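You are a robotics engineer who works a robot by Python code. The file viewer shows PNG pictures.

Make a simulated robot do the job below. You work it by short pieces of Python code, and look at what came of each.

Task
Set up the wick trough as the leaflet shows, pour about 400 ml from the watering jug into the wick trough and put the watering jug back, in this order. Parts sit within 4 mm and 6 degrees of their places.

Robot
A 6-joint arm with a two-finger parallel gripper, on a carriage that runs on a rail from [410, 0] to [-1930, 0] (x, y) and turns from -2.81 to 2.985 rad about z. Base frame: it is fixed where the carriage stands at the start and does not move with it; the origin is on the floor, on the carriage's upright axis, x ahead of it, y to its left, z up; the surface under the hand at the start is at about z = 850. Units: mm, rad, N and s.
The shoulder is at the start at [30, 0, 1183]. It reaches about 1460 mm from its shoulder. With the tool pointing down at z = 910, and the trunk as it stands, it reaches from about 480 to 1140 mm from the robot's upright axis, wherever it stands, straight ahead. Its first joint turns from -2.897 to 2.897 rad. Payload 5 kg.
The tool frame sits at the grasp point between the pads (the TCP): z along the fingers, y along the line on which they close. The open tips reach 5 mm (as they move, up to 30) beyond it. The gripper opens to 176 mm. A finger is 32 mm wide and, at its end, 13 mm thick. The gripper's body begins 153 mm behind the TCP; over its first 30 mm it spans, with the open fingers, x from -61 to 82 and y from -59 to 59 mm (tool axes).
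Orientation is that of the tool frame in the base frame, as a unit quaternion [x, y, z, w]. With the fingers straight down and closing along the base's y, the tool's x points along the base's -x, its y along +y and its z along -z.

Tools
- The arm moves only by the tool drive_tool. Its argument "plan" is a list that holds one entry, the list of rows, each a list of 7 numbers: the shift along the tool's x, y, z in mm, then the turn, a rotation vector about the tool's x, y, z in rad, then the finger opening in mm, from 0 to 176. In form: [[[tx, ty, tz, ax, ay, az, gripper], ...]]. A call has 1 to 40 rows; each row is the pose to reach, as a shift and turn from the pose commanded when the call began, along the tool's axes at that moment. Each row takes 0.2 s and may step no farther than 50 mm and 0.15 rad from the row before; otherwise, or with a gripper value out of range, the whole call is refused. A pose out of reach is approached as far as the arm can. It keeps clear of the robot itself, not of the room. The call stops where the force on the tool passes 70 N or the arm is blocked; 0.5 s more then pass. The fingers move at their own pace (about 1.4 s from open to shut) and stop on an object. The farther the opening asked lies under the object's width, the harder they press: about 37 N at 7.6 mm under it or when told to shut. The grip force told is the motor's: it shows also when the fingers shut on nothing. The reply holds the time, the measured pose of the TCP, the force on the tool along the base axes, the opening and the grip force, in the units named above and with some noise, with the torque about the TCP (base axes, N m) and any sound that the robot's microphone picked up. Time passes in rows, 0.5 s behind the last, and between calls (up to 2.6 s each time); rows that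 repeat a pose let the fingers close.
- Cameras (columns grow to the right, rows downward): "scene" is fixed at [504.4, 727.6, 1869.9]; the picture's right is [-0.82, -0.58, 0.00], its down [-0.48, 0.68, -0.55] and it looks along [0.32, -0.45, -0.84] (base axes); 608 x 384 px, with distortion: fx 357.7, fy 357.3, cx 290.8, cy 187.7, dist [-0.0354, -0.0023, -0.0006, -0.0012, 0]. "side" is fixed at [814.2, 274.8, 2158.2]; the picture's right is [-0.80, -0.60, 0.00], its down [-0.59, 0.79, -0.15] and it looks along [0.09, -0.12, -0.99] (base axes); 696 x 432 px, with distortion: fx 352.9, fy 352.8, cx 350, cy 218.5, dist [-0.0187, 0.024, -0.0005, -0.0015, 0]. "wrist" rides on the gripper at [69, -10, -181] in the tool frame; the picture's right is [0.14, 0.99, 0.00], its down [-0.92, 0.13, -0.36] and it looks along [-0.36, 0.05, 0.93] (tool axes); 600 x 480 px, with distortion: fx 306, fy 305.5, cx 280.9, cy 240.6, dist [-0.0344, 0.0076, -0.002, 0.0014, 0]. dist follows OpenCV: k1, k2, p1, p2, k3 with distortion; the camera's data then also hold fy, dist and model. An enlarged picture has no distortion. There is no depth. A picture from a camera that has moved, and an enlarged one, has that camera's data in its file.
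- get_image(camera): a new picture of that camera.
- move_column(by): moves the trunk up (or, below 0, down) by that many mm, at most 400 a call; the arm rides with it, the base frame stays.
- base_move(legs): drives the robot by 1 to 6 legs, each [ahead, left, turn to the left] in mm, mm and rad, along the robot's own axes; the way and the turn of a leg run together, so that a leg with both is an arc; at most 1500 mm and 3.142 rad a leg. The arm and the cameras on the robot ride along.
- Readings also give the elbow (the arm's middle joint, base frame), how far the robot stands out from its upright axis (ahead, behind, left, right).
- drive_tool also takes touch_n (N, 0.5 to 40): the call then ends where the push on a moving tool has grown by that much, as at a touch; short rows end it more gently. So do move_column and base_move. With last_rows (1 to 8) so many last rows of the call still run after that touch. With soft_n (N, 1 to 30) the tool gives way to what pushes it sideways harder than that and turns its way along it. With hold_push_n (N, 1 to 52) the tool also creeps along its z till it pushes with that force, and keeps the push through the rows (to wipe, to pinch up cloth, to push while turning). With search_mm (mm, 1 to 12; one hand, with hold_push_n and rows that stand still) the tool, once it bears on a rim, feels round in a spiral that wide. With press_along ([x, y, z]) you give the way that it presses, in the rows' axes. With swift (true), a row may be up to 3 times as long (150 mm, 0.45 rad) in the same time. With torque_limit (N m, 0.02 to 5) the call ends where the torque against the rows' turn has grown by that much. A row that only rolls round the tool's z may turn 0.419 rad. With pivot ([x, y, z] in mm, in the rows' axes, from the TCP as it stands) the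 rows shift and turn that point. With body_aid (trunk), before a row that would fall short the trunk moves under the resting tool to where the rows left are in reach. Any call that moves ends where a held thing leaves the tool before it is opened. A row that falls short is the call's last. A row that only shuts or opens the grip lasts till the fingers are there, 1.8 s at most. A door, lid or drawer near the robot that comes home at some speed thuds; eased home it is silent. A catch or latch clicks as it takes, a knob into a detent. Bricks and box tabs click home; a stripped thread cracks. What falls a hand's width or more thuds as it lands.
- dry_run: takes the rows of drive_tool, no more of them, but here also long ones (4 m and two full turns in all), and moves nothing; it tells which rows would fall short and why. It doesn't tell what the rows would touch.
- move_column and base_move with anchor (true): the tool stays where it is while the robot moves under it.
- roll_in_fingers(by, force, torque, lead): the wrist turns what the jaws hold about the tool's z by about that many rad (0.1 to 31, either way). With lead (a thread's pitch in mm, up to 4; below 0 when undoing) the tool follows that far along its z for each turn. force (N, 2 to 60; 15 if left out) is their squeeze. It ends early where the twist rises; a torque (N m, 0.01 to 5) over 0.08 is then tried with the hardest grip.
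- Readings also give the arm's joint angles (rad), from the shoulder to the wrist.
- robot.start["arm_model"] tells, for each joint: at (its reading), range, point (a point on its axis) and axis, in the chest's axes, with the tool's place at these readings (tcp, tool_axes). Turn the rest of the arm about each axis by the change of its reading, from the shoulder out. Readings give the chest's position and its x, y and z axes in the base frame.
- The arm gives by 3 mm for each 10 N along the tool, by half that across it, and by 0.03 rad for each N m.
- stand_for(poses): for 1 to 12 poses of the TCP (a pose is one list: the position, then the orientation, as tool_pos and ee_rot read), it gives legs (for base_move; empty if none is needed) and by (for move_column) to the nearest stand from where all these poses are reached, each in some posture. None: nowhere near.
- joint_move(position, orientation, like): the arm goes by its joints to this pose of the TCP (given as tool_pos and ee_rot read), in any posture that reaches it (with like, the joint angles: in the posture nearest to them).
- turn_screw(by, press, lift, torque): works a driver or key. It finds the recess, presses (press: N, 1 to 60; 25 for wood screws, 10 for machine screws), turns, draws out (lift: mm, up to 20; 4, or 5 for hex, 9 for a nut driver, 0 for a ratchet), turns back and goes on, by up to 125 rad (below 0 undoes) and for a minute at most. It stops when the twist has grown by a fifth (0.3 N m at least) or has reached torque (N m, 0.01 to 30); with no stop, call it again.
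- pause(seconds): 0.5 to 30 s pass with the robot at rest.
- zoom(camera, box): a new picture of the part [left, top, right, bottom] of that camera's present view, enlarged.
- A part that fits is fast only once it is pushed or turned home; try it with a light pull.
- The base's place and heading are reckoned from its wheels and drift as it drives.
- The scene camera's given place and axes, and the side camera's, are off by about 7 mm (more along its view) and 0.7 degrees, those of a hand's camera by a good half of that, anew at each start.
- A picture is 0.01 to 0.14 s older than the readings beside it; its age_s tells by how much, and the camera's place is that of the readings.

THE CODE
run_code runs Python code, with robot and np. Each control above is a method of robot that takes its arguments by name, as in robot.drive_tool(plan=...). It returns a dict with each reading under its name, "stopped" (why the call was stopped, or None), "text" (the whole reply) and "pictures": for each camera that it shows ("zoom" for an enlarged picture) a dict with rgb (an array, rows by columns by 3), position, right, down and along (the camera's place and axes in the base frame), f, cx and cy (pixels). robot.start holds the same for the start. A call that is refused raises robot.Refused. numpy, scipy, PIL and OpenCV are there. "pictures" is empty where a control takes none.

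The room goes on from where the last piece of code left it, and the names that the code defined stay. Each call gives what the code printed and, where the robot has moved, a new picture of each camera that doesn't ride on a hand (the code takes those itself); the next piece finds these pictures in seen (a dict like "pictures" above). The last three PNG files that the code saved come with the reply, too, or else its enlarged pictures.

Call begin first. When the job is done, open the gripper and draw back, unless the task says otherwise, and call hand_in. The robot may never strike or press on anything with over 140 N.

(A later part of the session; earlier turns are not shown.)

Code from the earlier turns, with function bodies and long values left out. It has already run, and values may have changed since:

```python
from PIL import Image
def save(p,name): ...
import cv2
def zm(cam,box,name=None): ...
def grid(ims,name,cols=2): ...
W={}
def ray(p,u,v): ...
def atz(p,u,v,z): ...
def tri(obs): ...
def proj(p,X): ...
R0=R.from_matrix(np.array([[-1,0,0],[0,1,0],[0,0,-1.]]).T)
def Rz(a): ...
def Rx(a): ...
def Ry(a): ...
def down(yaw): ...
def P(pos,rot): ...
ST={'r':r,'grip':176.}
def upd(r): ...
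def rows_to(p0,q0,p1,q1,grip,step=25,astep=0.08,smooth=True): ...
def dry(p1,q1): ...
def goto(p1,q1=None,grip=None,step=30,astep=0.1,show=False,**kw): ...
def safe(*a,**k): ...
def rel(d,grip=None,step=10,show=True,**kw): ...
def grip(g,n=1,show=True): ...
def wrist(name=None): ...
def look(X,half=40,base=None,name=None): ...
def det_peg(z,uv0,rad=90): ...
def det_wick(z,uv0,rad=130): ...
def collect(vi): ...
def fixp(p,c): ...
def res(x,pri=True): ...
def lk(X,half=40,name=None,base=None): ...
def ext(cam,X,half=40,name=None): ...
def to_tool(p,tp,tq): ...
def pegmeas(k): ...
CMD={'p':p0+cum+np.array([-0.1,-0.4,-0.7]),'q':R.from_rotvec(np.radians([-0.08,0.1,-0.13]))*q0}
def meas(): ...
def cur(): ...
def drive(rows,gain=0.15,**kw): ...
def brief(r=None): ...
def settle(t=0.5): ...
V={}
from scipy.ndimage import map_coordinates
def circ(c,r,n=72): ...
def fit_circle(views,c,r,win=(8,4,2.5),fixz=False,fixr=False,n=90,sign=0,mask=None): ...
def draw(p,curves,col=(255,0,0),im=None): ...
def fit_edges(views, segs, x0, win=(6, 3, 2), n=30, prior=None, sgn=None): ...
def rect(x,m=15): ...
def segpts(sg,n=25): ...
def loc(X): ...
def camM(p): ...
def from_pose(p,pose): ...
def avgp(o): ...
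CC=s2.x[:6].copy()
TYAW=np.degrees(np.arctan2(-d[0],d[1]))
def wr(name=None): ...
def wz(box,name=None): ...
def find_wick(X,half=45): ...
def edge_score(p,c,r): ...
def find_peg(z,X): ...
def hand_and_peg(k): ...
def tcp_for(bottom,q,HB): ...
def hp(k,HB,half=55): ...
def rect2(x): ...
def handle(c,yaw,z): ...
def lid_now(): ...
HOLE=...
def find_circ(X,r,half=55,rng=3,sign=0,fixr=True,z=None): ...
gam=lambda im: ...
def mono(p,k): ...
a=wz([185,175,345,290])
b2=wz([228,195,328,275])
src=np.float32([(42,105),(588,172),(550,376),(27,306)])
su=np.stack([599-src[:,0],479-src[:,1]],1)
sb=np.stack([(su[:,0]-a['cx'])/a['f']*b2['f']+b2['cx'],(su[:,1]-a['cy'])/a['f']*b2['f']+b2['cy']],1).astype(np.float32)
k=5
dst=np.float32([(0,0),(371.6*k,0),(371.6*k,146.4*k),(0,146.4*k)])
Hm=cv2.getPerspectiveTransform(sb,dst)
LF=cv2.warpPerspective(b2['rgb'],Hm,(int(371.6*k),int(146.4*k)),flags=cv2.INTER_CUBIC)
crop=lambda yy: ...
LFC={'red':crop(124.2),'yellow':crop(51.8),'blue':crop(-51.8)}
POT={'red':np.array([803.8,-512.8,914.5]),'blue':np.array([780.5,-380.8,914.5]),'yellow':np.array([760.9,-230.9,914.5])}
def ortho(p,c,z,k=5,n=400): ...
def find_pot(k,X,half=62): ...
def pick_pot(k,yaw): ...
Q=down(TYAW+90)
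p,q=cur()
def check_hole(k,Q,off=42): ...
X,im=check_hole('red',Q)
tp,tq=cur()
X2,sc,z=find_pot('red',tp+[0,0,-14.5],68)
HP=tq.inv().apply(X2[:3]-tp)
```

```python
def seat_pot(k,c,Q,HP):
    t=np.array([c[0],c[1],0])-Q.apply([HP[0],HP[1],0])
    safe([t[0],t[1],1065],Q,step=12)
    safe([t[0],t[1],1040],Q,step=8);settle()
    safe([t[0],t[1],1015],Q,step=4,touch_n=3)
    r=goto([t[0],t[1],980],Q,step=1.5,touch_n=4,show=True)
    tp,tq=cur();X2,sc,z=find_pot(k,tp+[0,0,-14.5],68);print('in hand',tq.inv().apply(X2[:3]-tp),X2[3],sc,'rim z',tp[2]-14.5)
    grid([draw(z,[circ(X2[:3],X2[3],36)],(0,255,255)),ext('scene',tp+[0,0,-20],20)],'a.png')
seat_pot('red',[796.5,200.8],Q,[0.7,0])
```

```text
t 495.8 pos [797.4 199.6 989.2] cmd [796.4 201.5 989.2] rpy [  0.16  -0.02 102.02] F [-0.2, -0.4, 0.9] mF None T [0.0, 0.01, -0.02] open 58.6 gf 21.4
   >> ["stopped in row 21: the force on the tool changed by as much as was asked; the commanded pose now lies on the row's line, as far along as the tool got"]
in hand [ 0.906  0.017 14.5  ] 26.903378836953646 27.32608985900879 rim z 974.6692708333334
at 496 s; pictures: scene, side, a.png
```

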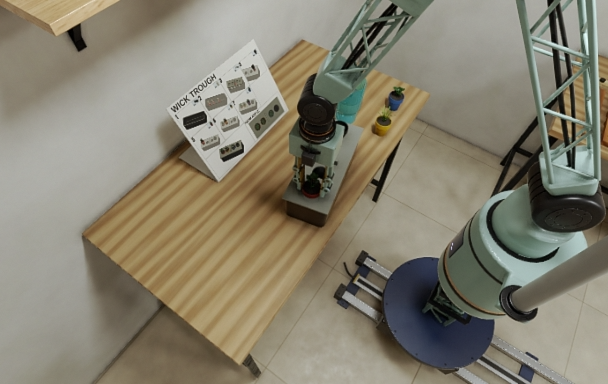

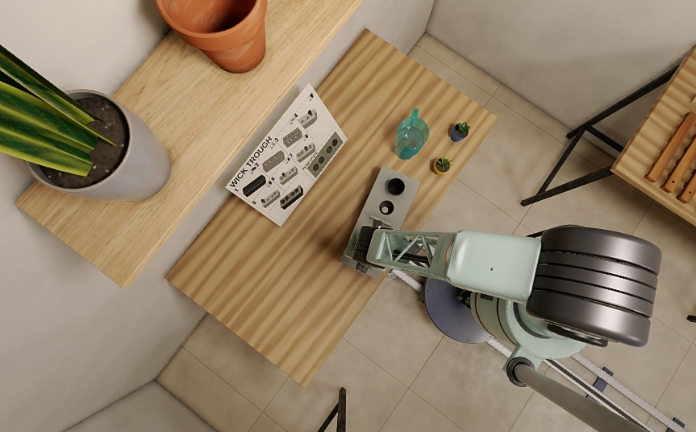

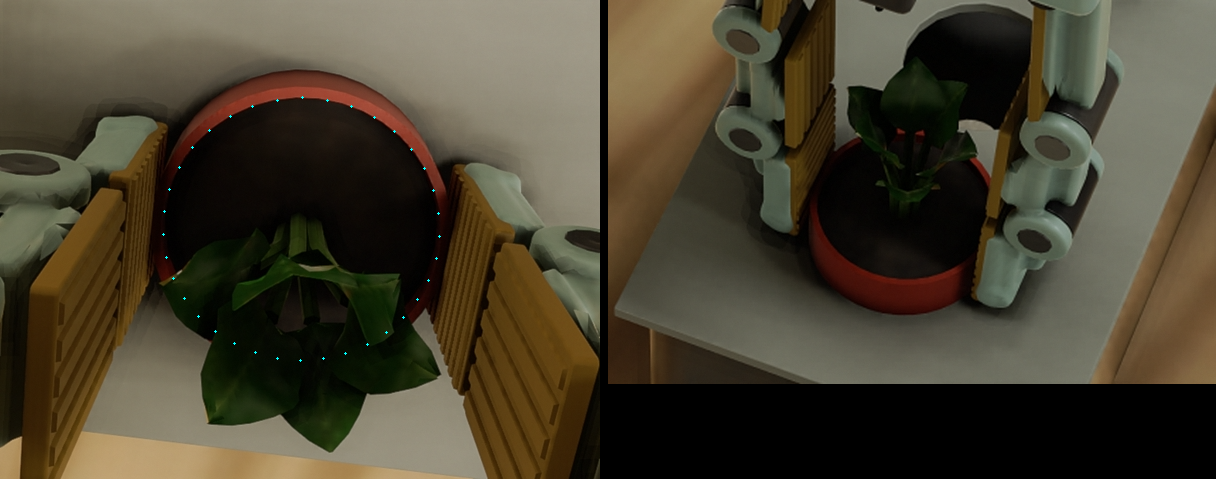

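```python
def release_pot(k):
    grip(88,3)
    p,q=cur()
    safe(p+[0,0,45],q,step=10)
    safe([p[0],p[1],1100],q,step=15);settle()
    X,sc,z=find_pot(k,np.r_[HOLE[k][:2],974.5],50);print('placed',X,sc,HOLE[k])
    return draw(z,[circ(np.r_[HOLE[k][:2],974.5],27.2,36)],(0,255,255))
im=release_pot('red');Image.fromarray(im).save('b.png')
safe([790,100,1130],down(80),step=22)
safe([770,-200,1130],down(TYAW-90+136),step=22);settle()
V['J0']=wr()
a=ext('scene',[830,-225,1000],45)
grid([V['J0'],a],'a.png')
```

```text
t 497.0 pos [797.4 199.6 989.2] cmd [796.4 201.5 989.2] rpy [  0.16  -0.02 102.02] F [-0.2, -0.7, -0.2] mF [0.13, 0.08, 0.23] T [0.01, -0.02, 0.01] open 87.9 gf 0.0
placed [797.033 200.617 974.5    27.215] 40.45824432373047 [796.5 200.3 953.5]
at 507 s; pictures: scene, side, b.png, a.png
```

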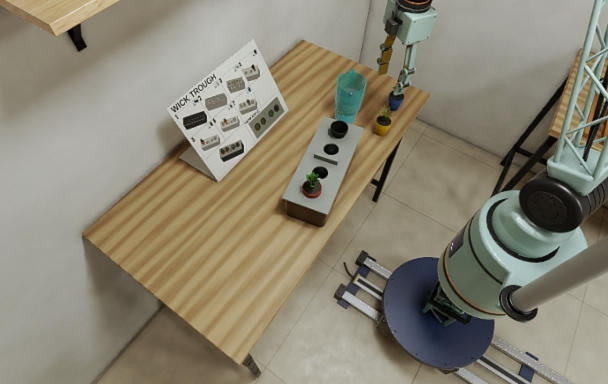

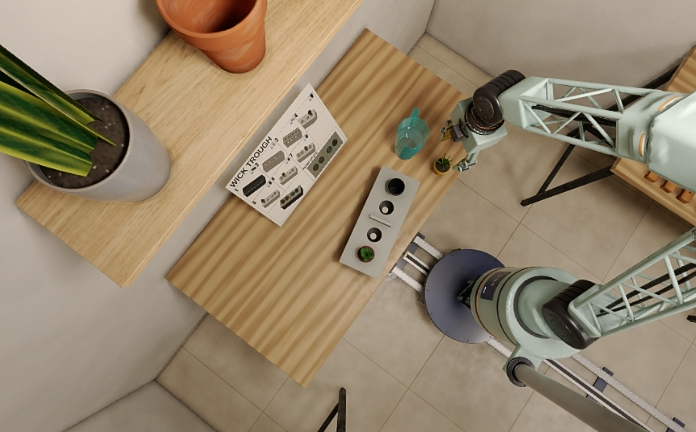

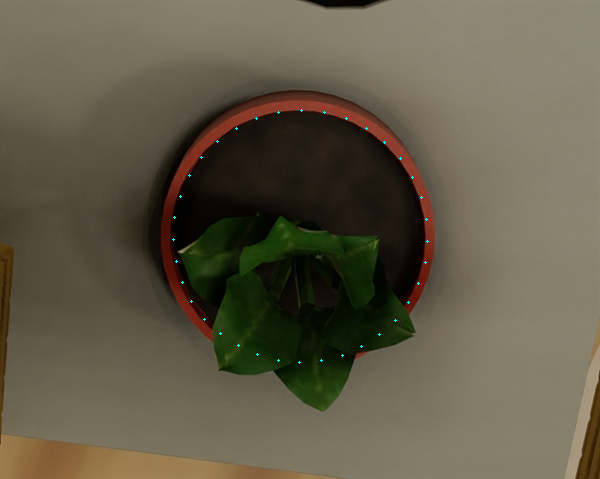

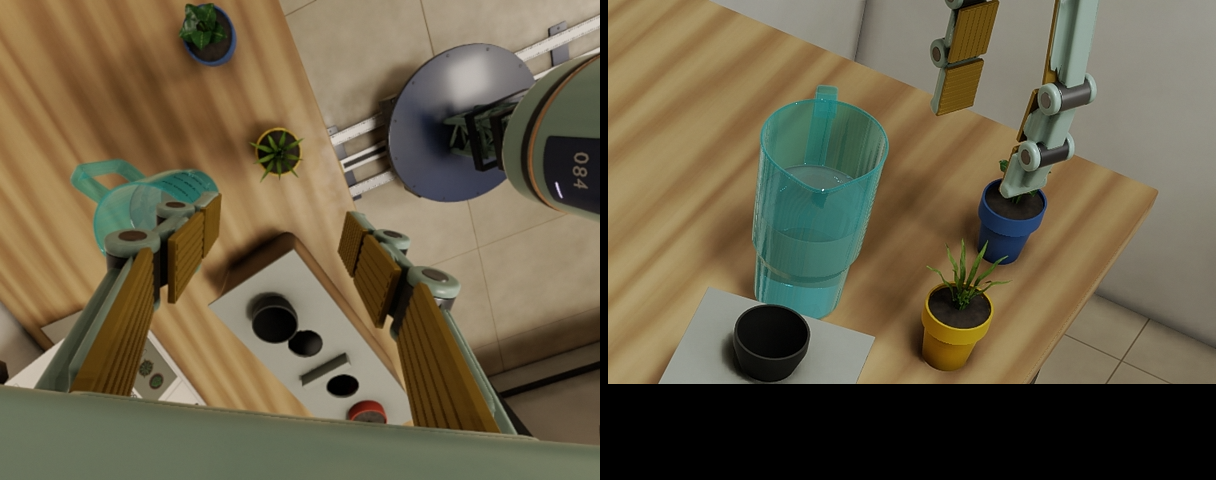

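```python
Wj=fixp(W['jug'],CC)
Xs,e=tri([(Wj,493,267),(V['P1'],1058-600,213)]);print('spout',Xs,e)
Xh,e=tri([(Wj,88,357),(V['P1'],925-600,292),(V['J0'],74,178)]);print('handle',Xh,e)
for uv in [(320,172),(168,300),(330,438)]: print(atz(Wj,*uv,Xs[2]))
print(atz(Wj,350,37,850))
near=atz(Wj,320,172,Xs[2])
assert near[0]>838 and Xs[2]<1068
HP=pick_pot('yellow',TYAW-90+136)
```

```text
spout [ 880.302 -164.92  1030.278] [2.42, 2.42]
handle [ 958.603 -302.85   999.271] [1.15, 1.88, 2.97]
[ 856.256 -226.532 1030.278]
[ 911.507 -272.505 1030.278]
[ 959.051 -210.805 1030.278]
[ 870.473 -223.544  850.   ]
[ 760.239 -231.539  914.5     27.161] 78.86434173583984
[ 760.471 -230.52   914.5     27.08 ] 69.76524353027344
[ 759.777 -231.136  914.5     27.125] 68.93509674072266
t 517.1 pos [ 760.7 -231.4  929.8] cmd [ 760.5 -231.   929. ] rpy [ 0.11  0.2  58.15] F [-0.3, 0.1, 0.3] mF [0.04, 0.03, 0.09] T [-0.01, 0.01, 0.01] open 59.6 gf 24.8
t 520.1 pos [ 760.8 -231.6  969.1] cmd [ 760.5 -231.1  969.1] rpy [ 0.06  0.1  58.15] F [-0.7, -0.6, -1.5] mF [0.09, -0.12, -0.72] T [-0.01, 0.06, 0.0] open 59.6 gf 24.4
in hand [ 0.332  0.51  14.5  ] 27.163143796334378 53.52017593383789
at 520 s; pictures: scene, side, a.png
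```

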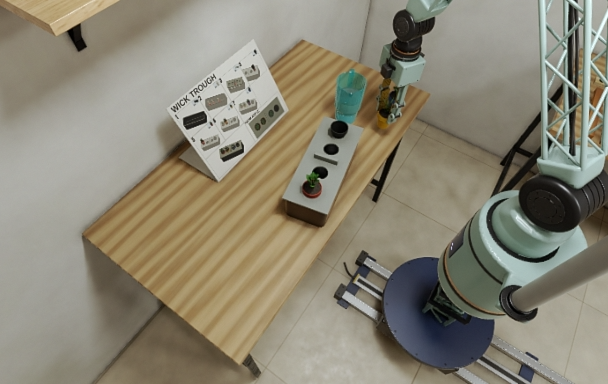

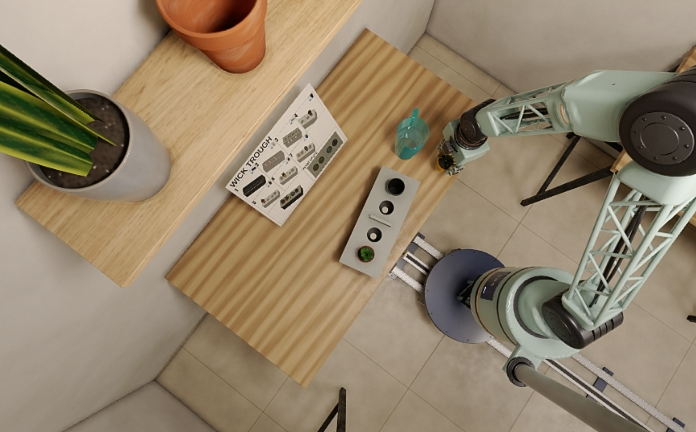

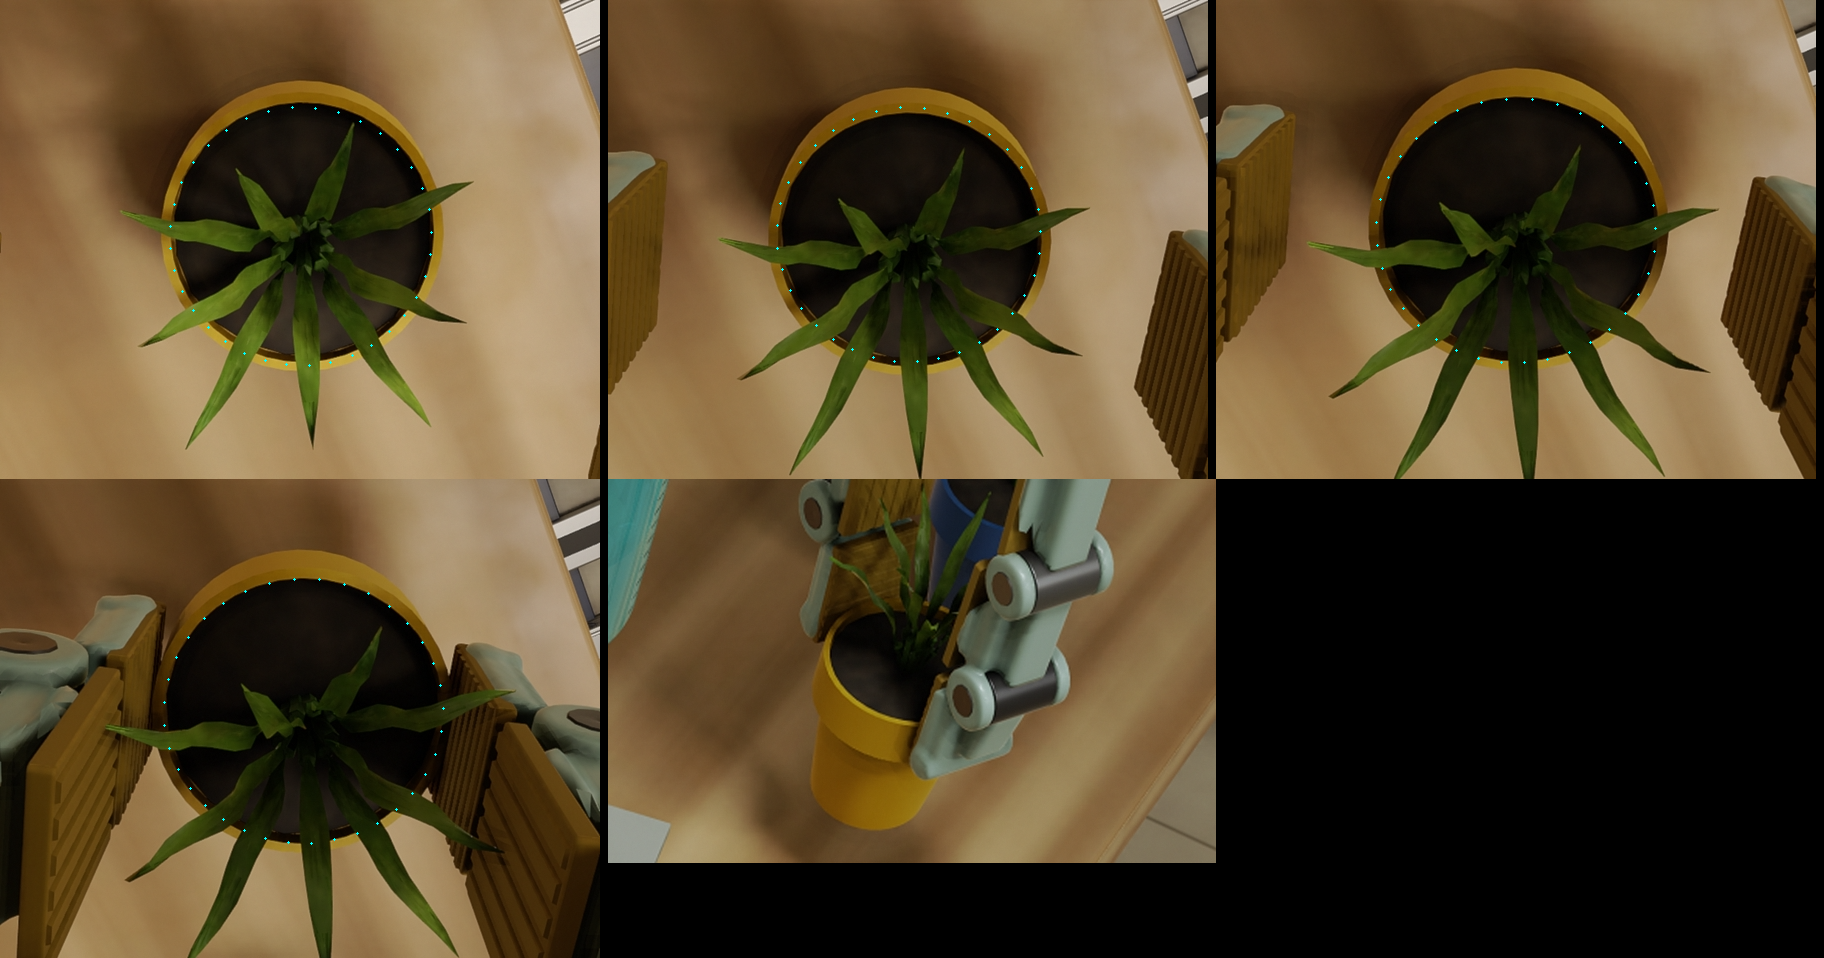

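```python
Q=down(TYAW-90)
p,q=cur()
safe([p[0],p[1],1125],q,step=18)
safe([800,-30,1125],down(-20),step=22)
X,im=check_hole('yellow',Q);Image.fromarray(im).save('b.png')
assert np.linalg.norm(X[:3]-HOLE['yellow'])<2
c=(X[:3]+Q.apply([0.3,0,0])+HOLE['yellow'])/2
seat_pot('yellow',c,Q,HP*[1,0.6,1])
```

```text
hole [811.257 128.923 953.5    25.569] 75.77568054199219 [811.7 129.2 953.5]
t 542.3 pos [811.2 127.7 990. ] cmd [811.2 128.8 990. ] rpy [  0.09   0.07 -77.75] F [-0.5, -0.6, 0.1] mF None T [-0.01, -0.05, -0.03] open 59.6 gf 25.2
   >> ["stopped in row 20: the force on the tool changed by as much as was asked; the commanded pose now lies on the row's line, as far along as the tool got"]
in hand [ 0.287  0.394 14.5  ] 27.14886640288053 55.39726638793945 rim z 975.5109895833333
at 542 s; pictures: scene, side, b.png, a.png
```

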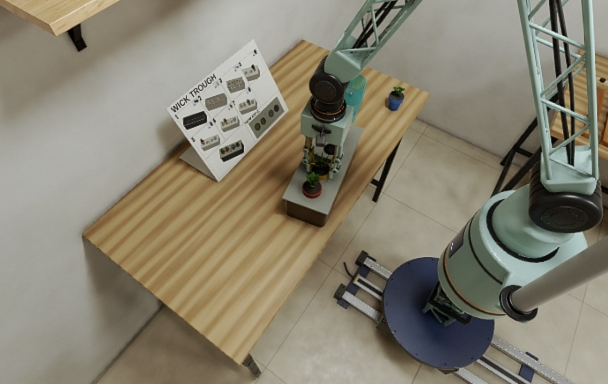

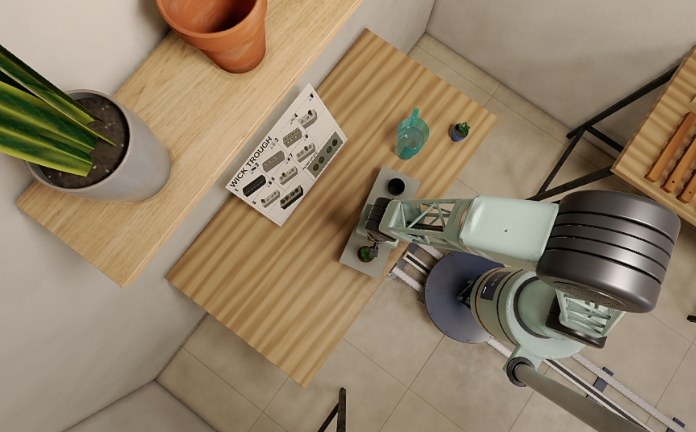

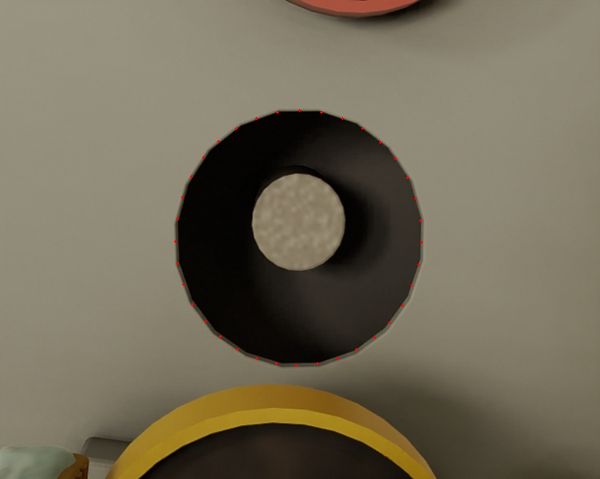

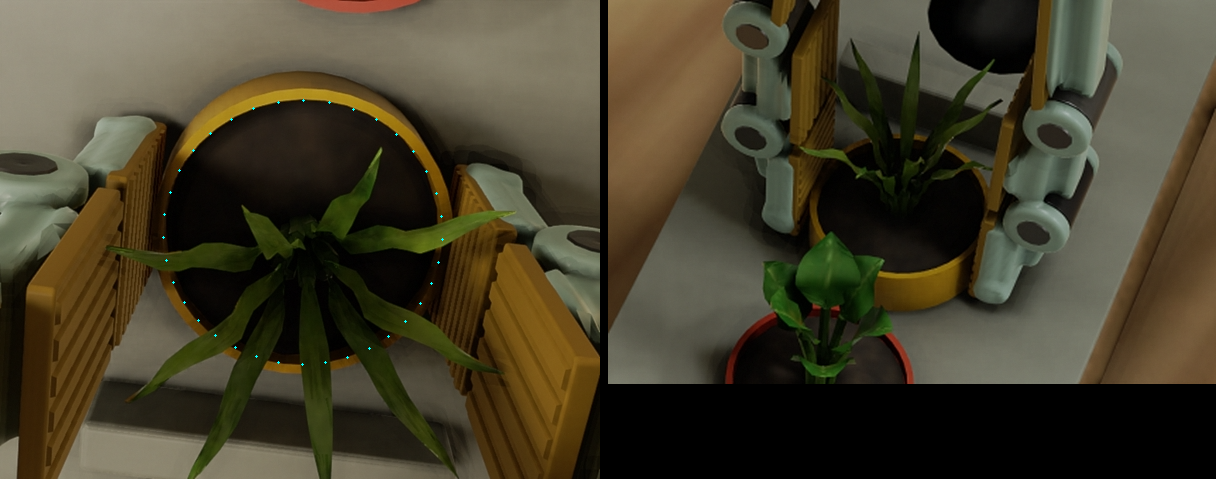

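```python
im=release_pot('yellow');Image.fromarray(im).save('b.png')
safe([800,-100,1130],down(-20),step=22)
safe([780,-370,1100],down(TYAW-90+121),step=22)
HP=pick_pot('blue',TYAW-90+121)
```

```text
t 543.2 pos [811.2 127.7 989.9] cmd [811.2 128.8 990. ] rpy [  0.09   0.07 -77.75] F [-0.3, 0.6, 0.2] mF [0.16, -0.11, 0.1] T [0.0, 0.02, 0.03] open 87.7 gf 0.1
placed [811.063 129.32  974.5    27.256] 75.86852264404297 [811.7 129.2 953.5]
[ 780.851 -380.881  914.5     27.166] 32.137020111083984
[ 780.626 -381.049  914.5     27.062] 26.28331184387207
[ 780.199 -380.871  914.5     26.968] 21.72795867919922
t 563.8 pos [ 781.2 -380.8  930.3] cmd [ 780.8 -381.   929.1] rpy [-0.13  0.3  43.07] F [-1.1, 0.7, 0.7] mF [-0.07, -0.11, 0.08] T [-0.04, 0.0, 0.0] open 58.6 gf 21.4
t 566.8 pos [ 780.5 -381.4  970.9] cmd [ 780.8 -381.   969.4] rpy [-0.02  0.26 43.07] F [-0.4, -0.8, -0.8] mF [0.27, -0.06, -0.81] T [-0.04, 0.0, 0.02] open 58.6 gf 21.1
in hand [ 1.07   0.005 14.5  ] 26.44690015447147 17.605911254882812
at 567 s; pictures: scene, side, b.png, a.png
```

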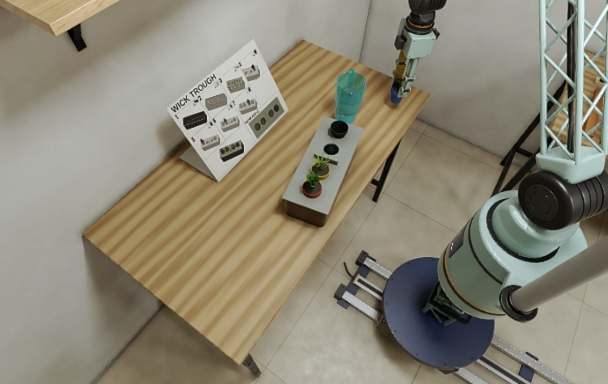

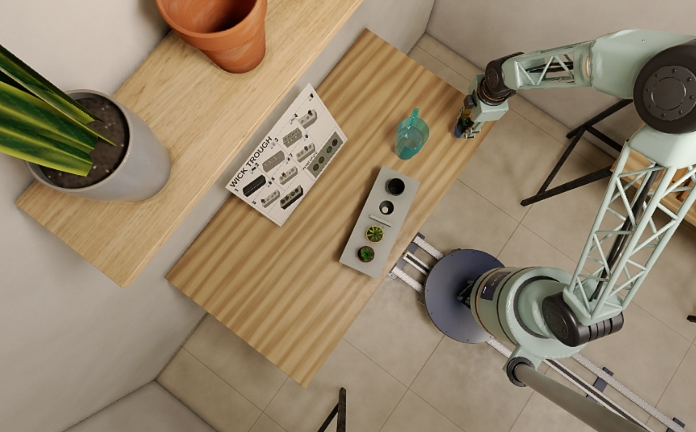

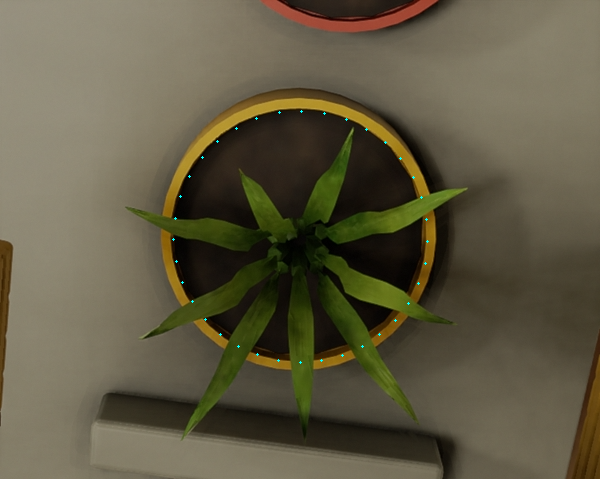

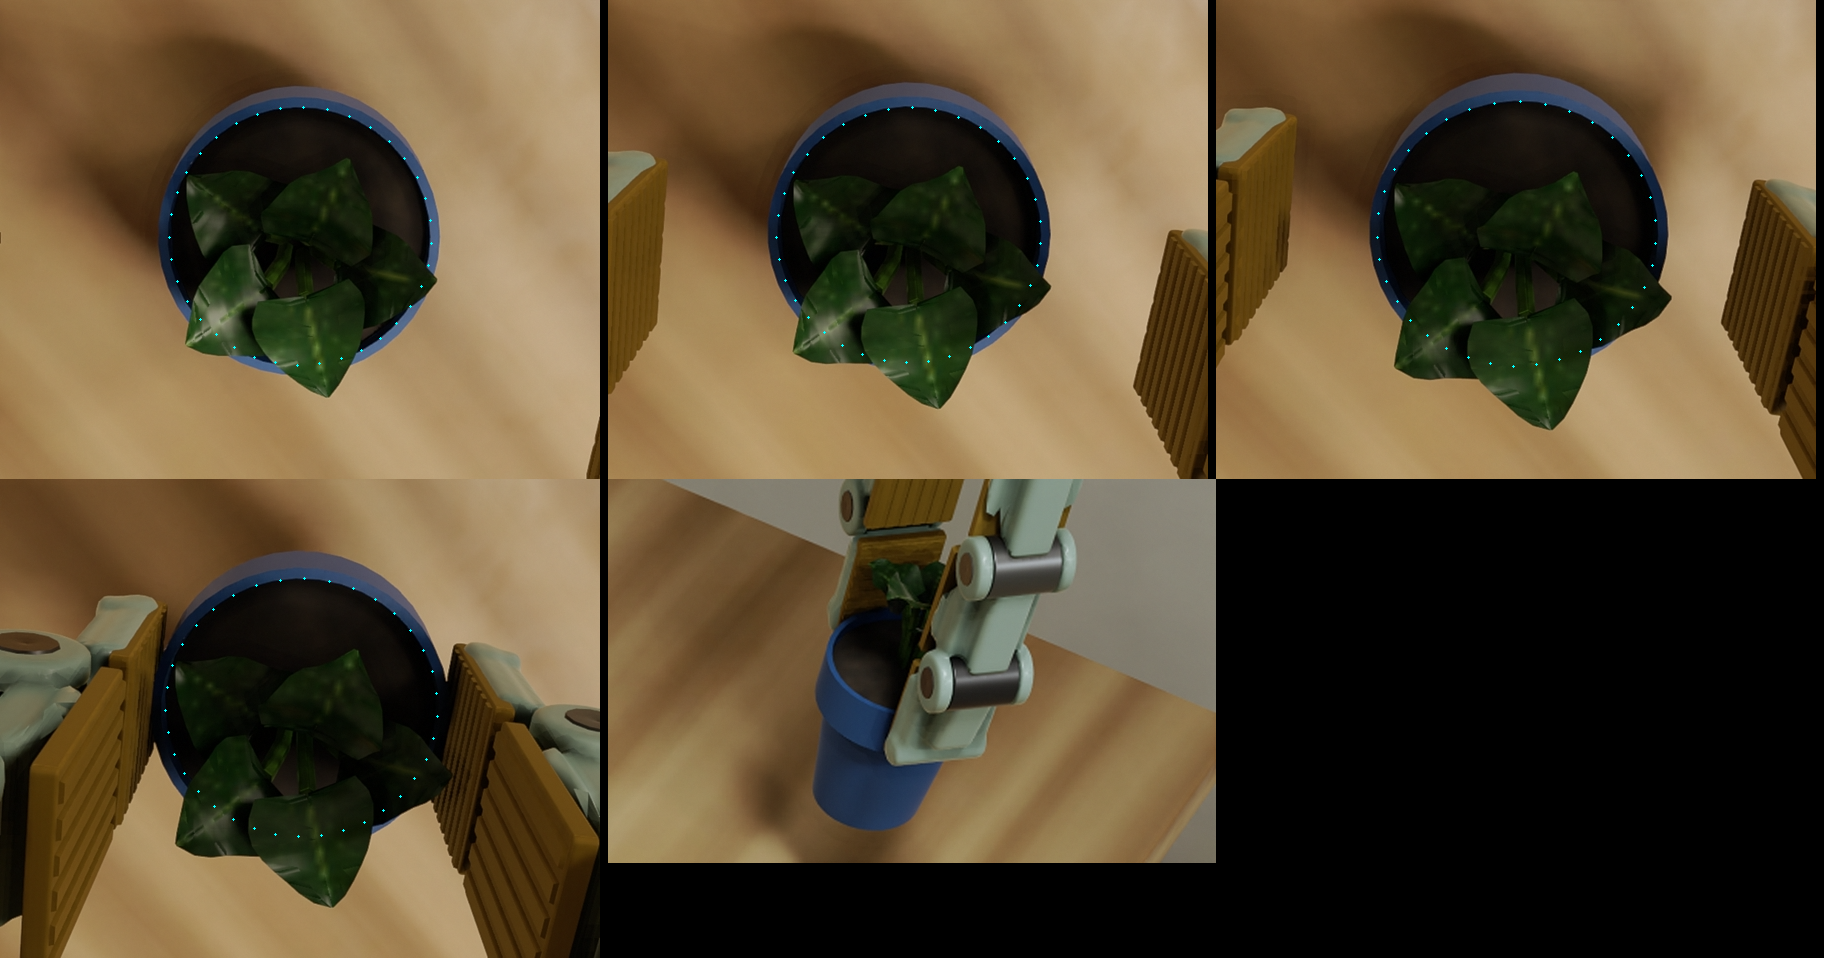

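```python
Q=down(TYAW-90)
p,q=cur()
safe([p[0],p[1],1135],q,step=18)
safe([785,-150,1135],down(-20),step=22)
X,im=check_hole('blue',Q);Image.fromarray(im).save('b.png')
assert np.linalg.norm(X[:3]-HOLE['blue'])<2
c=(X[:3]+Q.apply([0.3,0,0])+HOLE['blue'])/2
seat_pot('blue',c,Q,[0.4,0])
```

```text
hole [833.105  27.024 953.5    25.761] 86.81570434570312 [833.6  27.7 953.5]
t 588.8 pos [834.   28.  989.3] cmd [833.4  27.1 989.3] rpy [  0.11   0.23 -78.14] F [0.2, -0.6, 1.3] mF None T [0.01, 0.03, -0.02] open 58.6 gf 21.7
   >> ["stopped in row 20: the force on the tool changed by as much as was asked; the commanded pose now lies on the row's line, as far along as the tool got"]
in hand [ 0.833 -0.256 14.5  ] 26.540785597961285 22.225536346435547 rim z 974.7893333333334
at 589 s; pictures: scene, side, b.png, a.png
```

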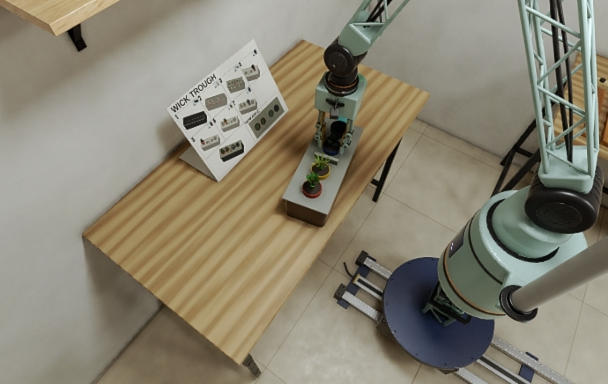

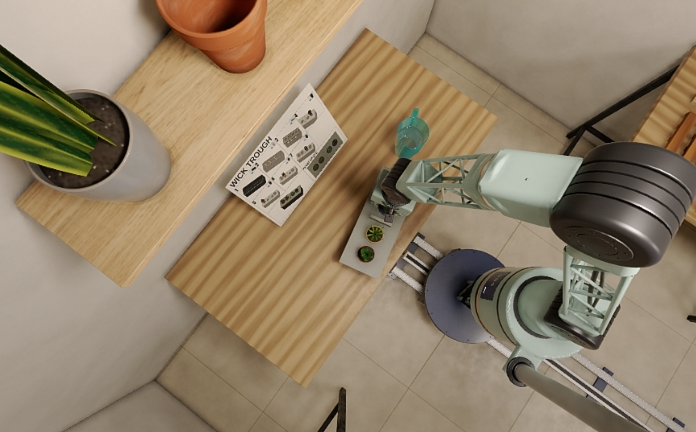

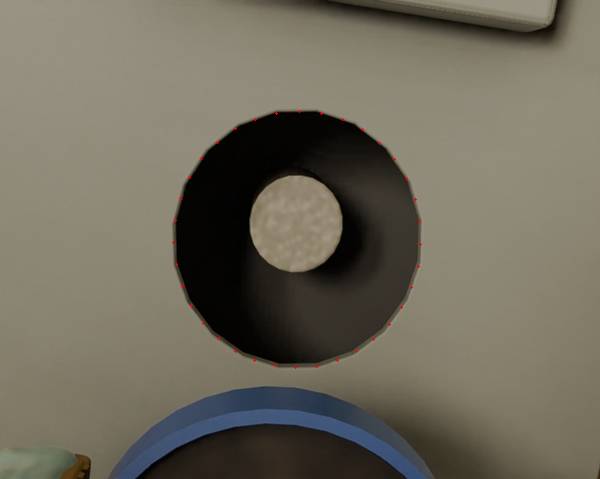

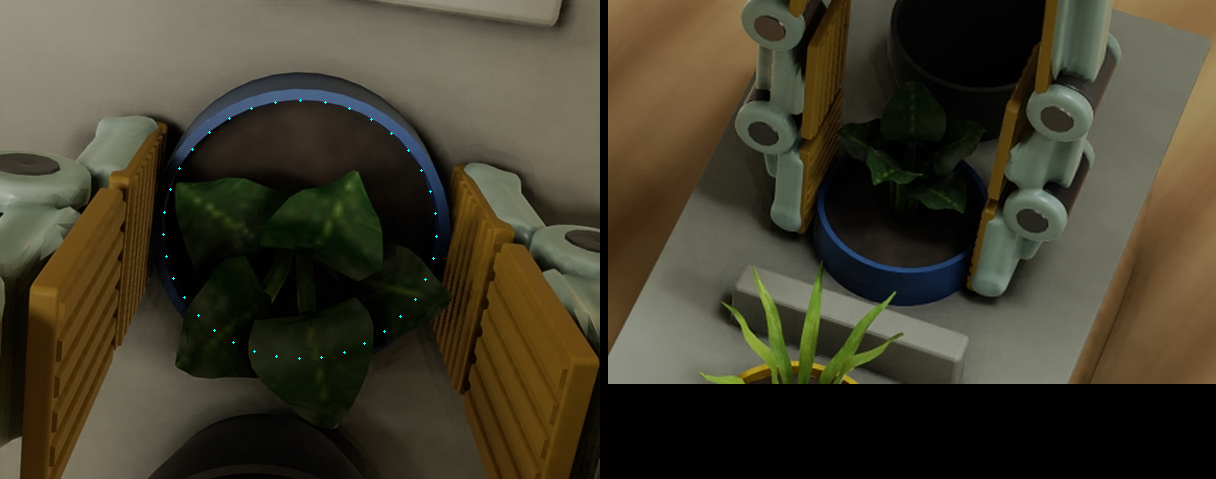

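```python
im=release_pot('blue')
safe([890,90,1200],down(TYAW),grip=176,step=20);settle(1)
V['done']=lk([823,78,970],100)
o=[ortho(lk(np.r_[HOLE[k][:2],995],40),HOLE[k],1010) for k in ('red','yellow','blue')]
grid([gam(LFC[kk]) for kk in ('red','yellow','blue')]+o,'b.png',3)
JC=np.array([908,-222,1030.])
safe([950,-215,1170],down(0),step=22);settle(1)
V['J1']=lk(JC-[0,0,30],95)
safe([900,-260,1150],down(70),step=22);settle(1)
V['J2']=lk(JC-[0,0,30],95)
safe([890,-200,1150],down(-70),step=22);settle(1)
V['J3']=lk(JC-[0,0,30],95)
grid([V['done'],V['J1'],V['J2'],V['J3']],'a.png')
```

```text
t 589.8 pos [834.   28.  989.3] cmd [833.4  27.1 989.3] rpy [  0.11   0.23 -78.14] F [-0.1, 0.6, -0.6] mF [0.11, 0.03, 0.04] T [0.02, -0.03, 0.01] open 88.0 gf 0.0
placed [833.487  27.297 974.5    27.191] 30.795467376708984 [833.6  27.7 953.5]
at 615 s; pictures: scene, side, b.png, a.png
```

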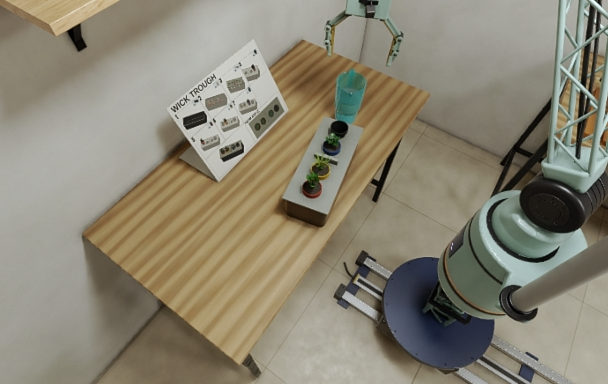

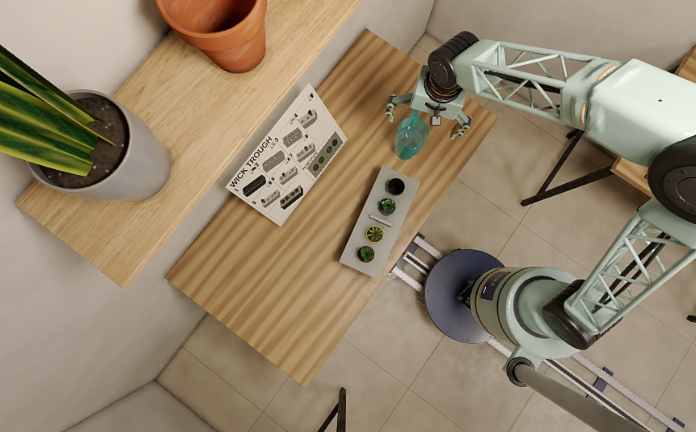

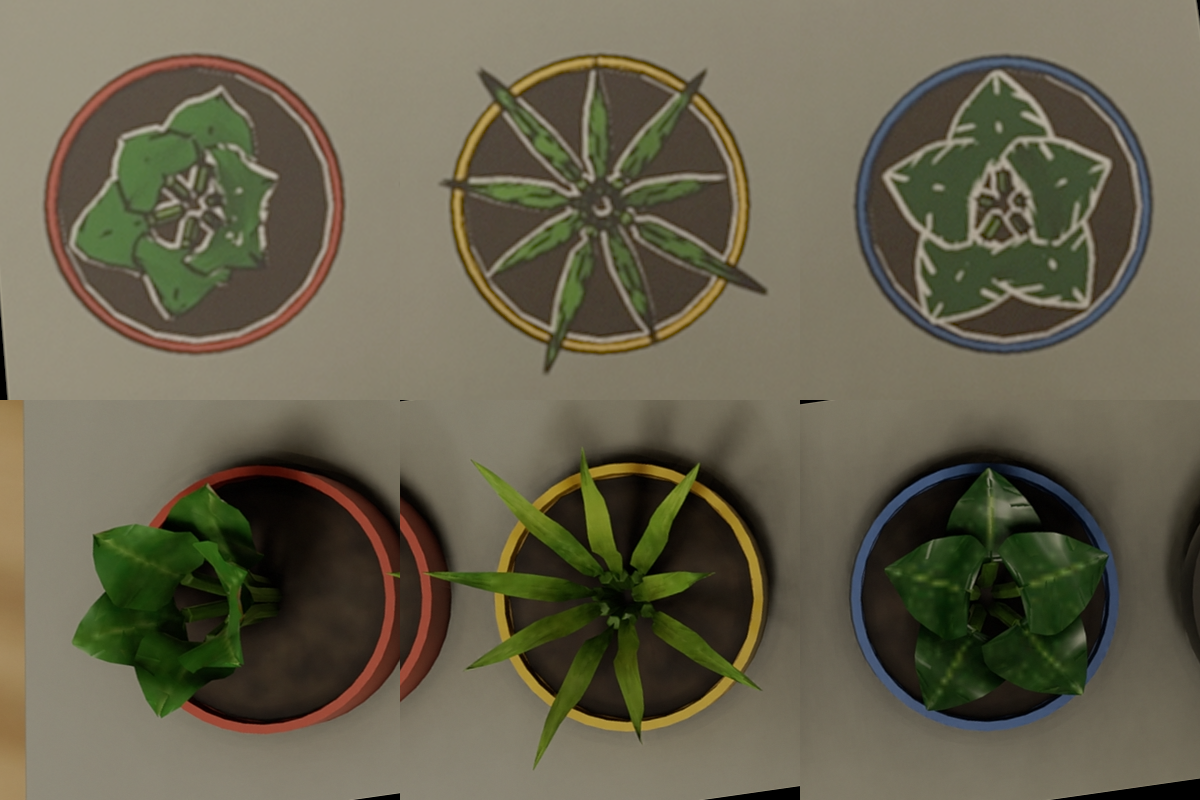

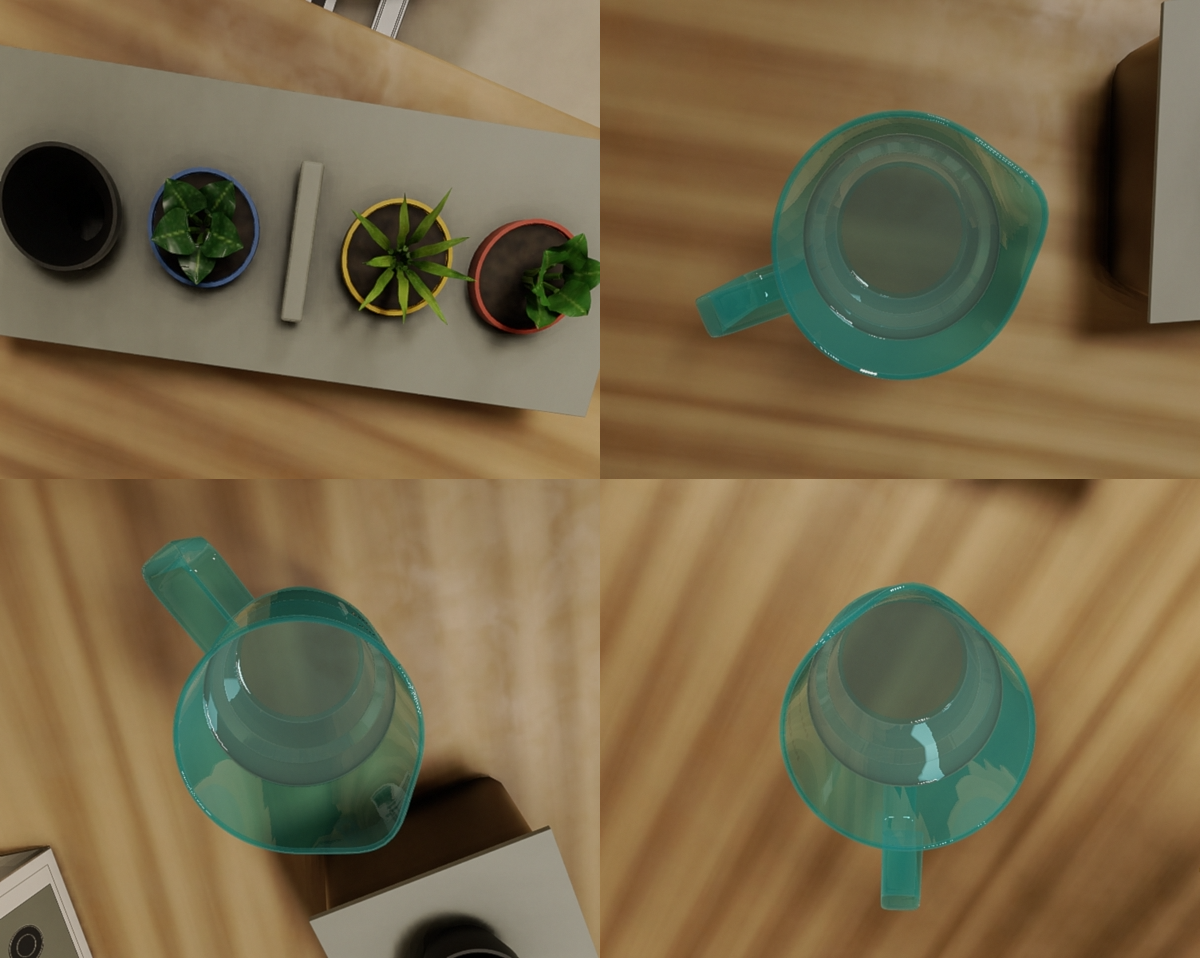

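```python
Js=[V['J1'],V['J2'],V['J3']]
Xc,e=tri([(V['J1'],301,245),(V['J2'],299,738-480),(V['J3'],307,730-480)]);print(Xc,e)
ang=np.linspace(0,360,90,endpoint=False)
msk=np.abs((ang-118+180)%360-180)>50
def teal(p):
    a=p['rgb'].astype(np.float32);m=(a[...,1]+a[...,2])/2-a[...,0]
    q=dict(p);q['rgb']=np.repeat(np.clip(m+110,0,255)[...,None],3,2).astype(np.uint8);return q
for z0,r0 in ((1035,53),(1045,52),(1055,50)):
    xj,e=fit_circle([teal(p) for p in Js],[Xc[0],Xc[1],z0],r0,win=(12,6,3),sign=-1,mask=msk);print(xj,e)
Xw,e=tri([(V['J1'],301,236),(V['J2'],300,686-480),(V['J3'],304,686-480)]);print('water',Xw,e)
print('spout',tri([(V['J1'],445,200),(V['J2'],388,845-480),(V['J3'],313,583-480)]))
print('handle',tri([(V['J1'],104,317),(V['J2'],160,557-480),(V['J3'],301,909-480)]))
grid([draw(p,[circ(xj[:3],xj[3],48)]) for p in Js],'a.png',3)
```

```text
[ 908.81  -220.596 1020.175] [1.69, 0.52, 1.21]
[ 910.405 -221.4   1024.031   54.067] 0.14933770497263088
[ 910.383 -221.37  1024.101   54.051] 0.14458455769672252
[ 910.102 -221.103 1025.414   53.793] 0.25656979855231904
water [ 909.481 -220.969  937.612] [0.9, 0.9, 1.06]
spout (array([ 881.158, -165.505, 1027.667]), [1.51, 1.34, 1.19])
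handle (array([ 952.016, -305.178, 1006.218]), [0.77, 1.67, 1.31])
at 615 s; pictures: a.png
```

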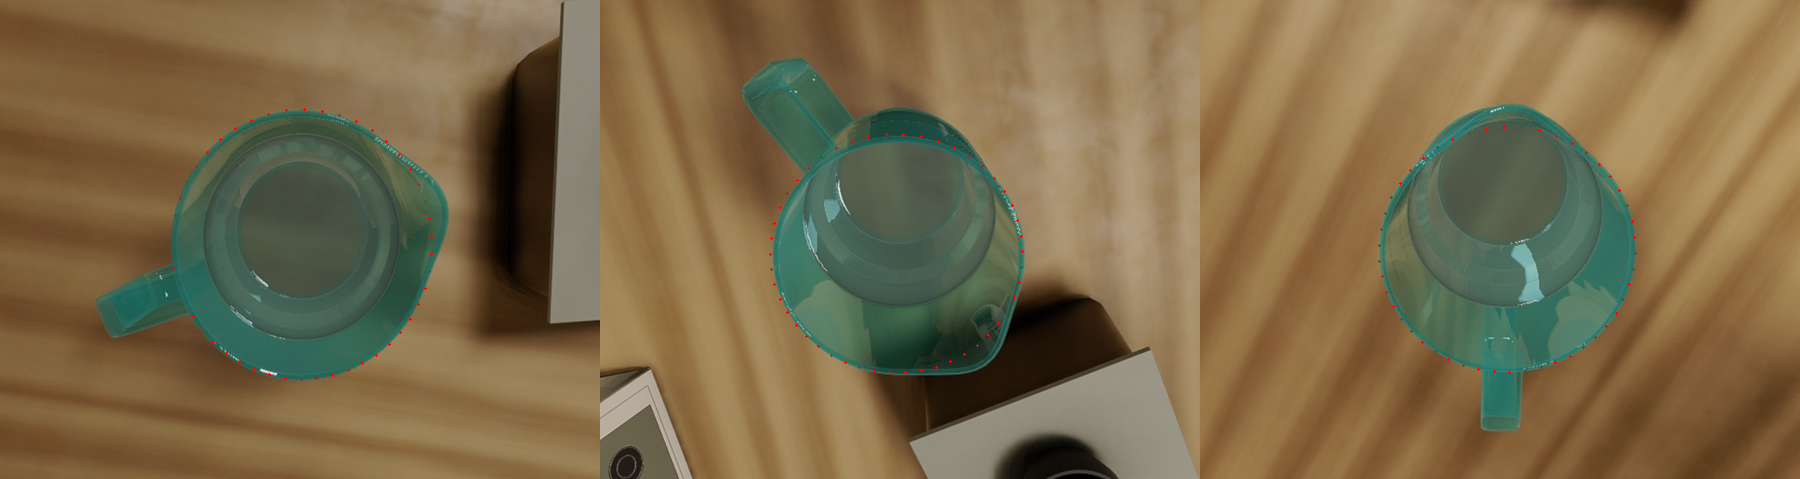

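```python
JC=np.array([910.2,-221.2,850.]);SA=117.0
def side_pose(az,tilt,dist,zc):
    Q=Rz(az)*Ry(-tilt)*R0
    f=Rz(az).apply([1,0,0]);cam=np.r_[(JC-f*dist)[:2],zc]
    return cam-Q.apply([66,-9,-182]),Q
p1,Q1=side_pose(20,59,330,990);print(p1)
safe([800,-300,1150],down(0),step=25)
print(dry([785,-270,1080],Rz(20)*Ry(-40)*R0))
safe([785,-270,1100],Rz(20)*Ry(-35)*R0,step=20)
print(dry(p1,Q1))
safe(p1,Q1,step=15,astep=0.06);settle(1);brief();print(ST['r']['joint angles'],ST['r']['elbow'])
b=wr();V['JS1']=lk(JC+[0,0,90],115);V['JS1z']=lk(JC+[-45,-20,85],55)
grid([np.rot90(x['rgb'],2) for x in (b,V['JS1'],V['JS1z'])],'a.png',3)
```

```text
[ 775.562 -260.627  952.836]
every row is in reach
would fall short: row 6, 7, 8, 9, 10 (row 6: joint 6 at its end (1 is at the shoulder); short by 9.0 mm and 0.035 rad; another posture of the arm reaches the last pose; with body_aid the robot looks for a place from which the rows are in reach)
!! off by [ 3.338 -4.673 68.464]
t 623.5 pos [ 778.9 -265.2 1021.3] cmd [ 776.1 -261.3  963.1] rpy [  0.84 -47.66  19.77] F [0.5, 0.6, -1.0] mF [0.11, 0.01, 0.07] T [-0.01, -0.05, 0.04] open 175.3 gf 0.1
[0.848, 0.559, 0.0, 2.489, 1.845, 0.801, -3.005] [491.4, -286.4, 1709.1]
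at 623 s; pictures: scene, side, a.png
```

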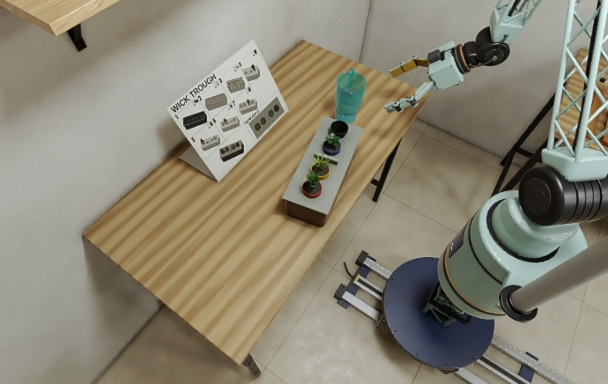

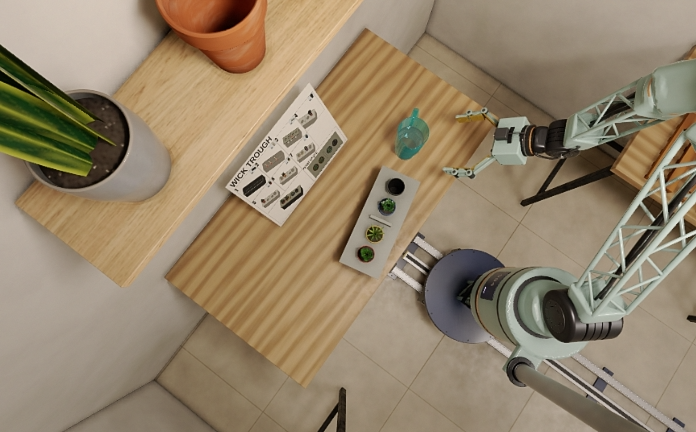

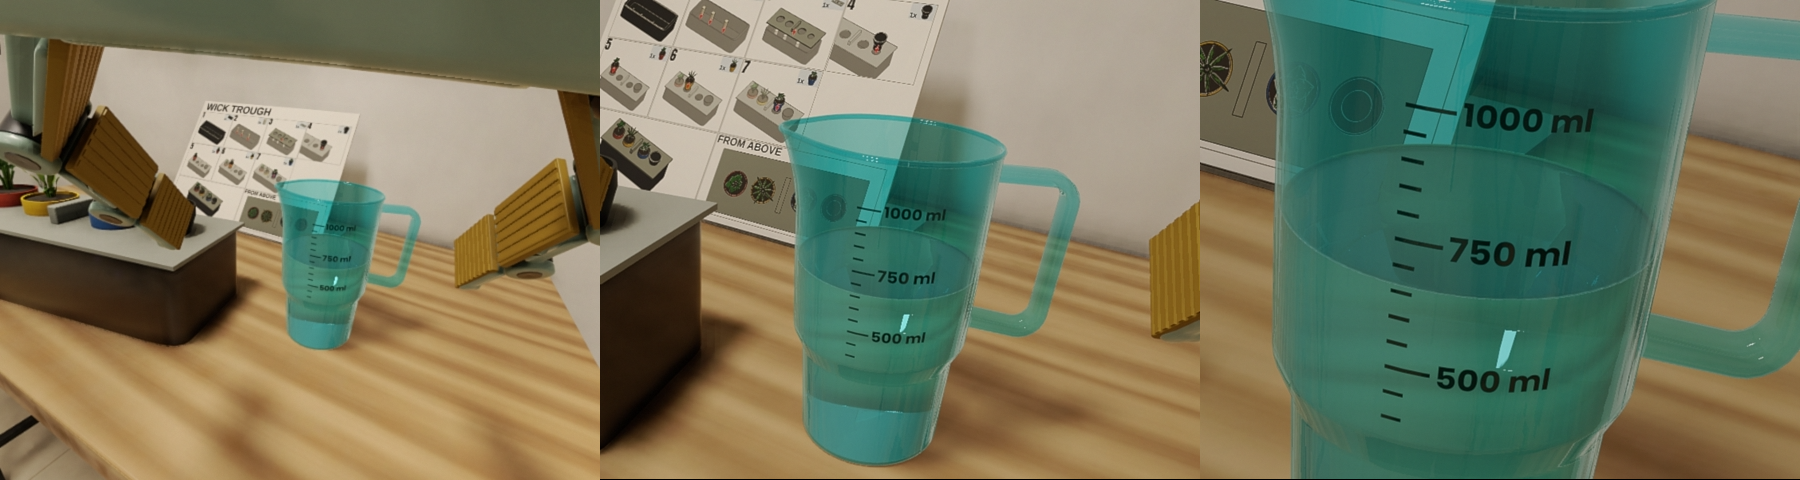

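```python
CMD['p'],CMD['q']=meas()
r=drive([[0,0,-3,0,0,0,176]]);brief();print(r['joint angles'])
settle(1);CMD['p'],CMD['q']=meas()
V['JS1']=fixp(zm('wrist',[170,120,345,310]),CC)
Image.fromarray(cv2.resize(np.rot90(V['JS1']['rgb'],2),None,fx=2,fy=2,interpolation=cv2.INTER_CUBIC)).save('a.png')
V['JS1b']=fixp(zm('wrist',[225,125,335,213]),CC);V['JS1t']=fixp(zm('wrist',[210,205,335,305]),CC)
grid([np.rot90(V[k]['rgb'],2) for k in ('JS1t','JS1b')],'b.png',1)
```

```text
t 623.9 pos [ 777.3 -267.5 1022.9] cmd [ 776.9 -266.2 1023.3] rpy [  0.84 -47.66  19.77] F [0.0, -0.9, 0.1] mF None T [0.03, -0.04, 0.03] open 175.3 gf 0.1
[0.853, 0.557, 0.0, 2.489, 1.838, 0.801, -3.004]
at 625 s; pictures: scene, side, a.png, b.png
```

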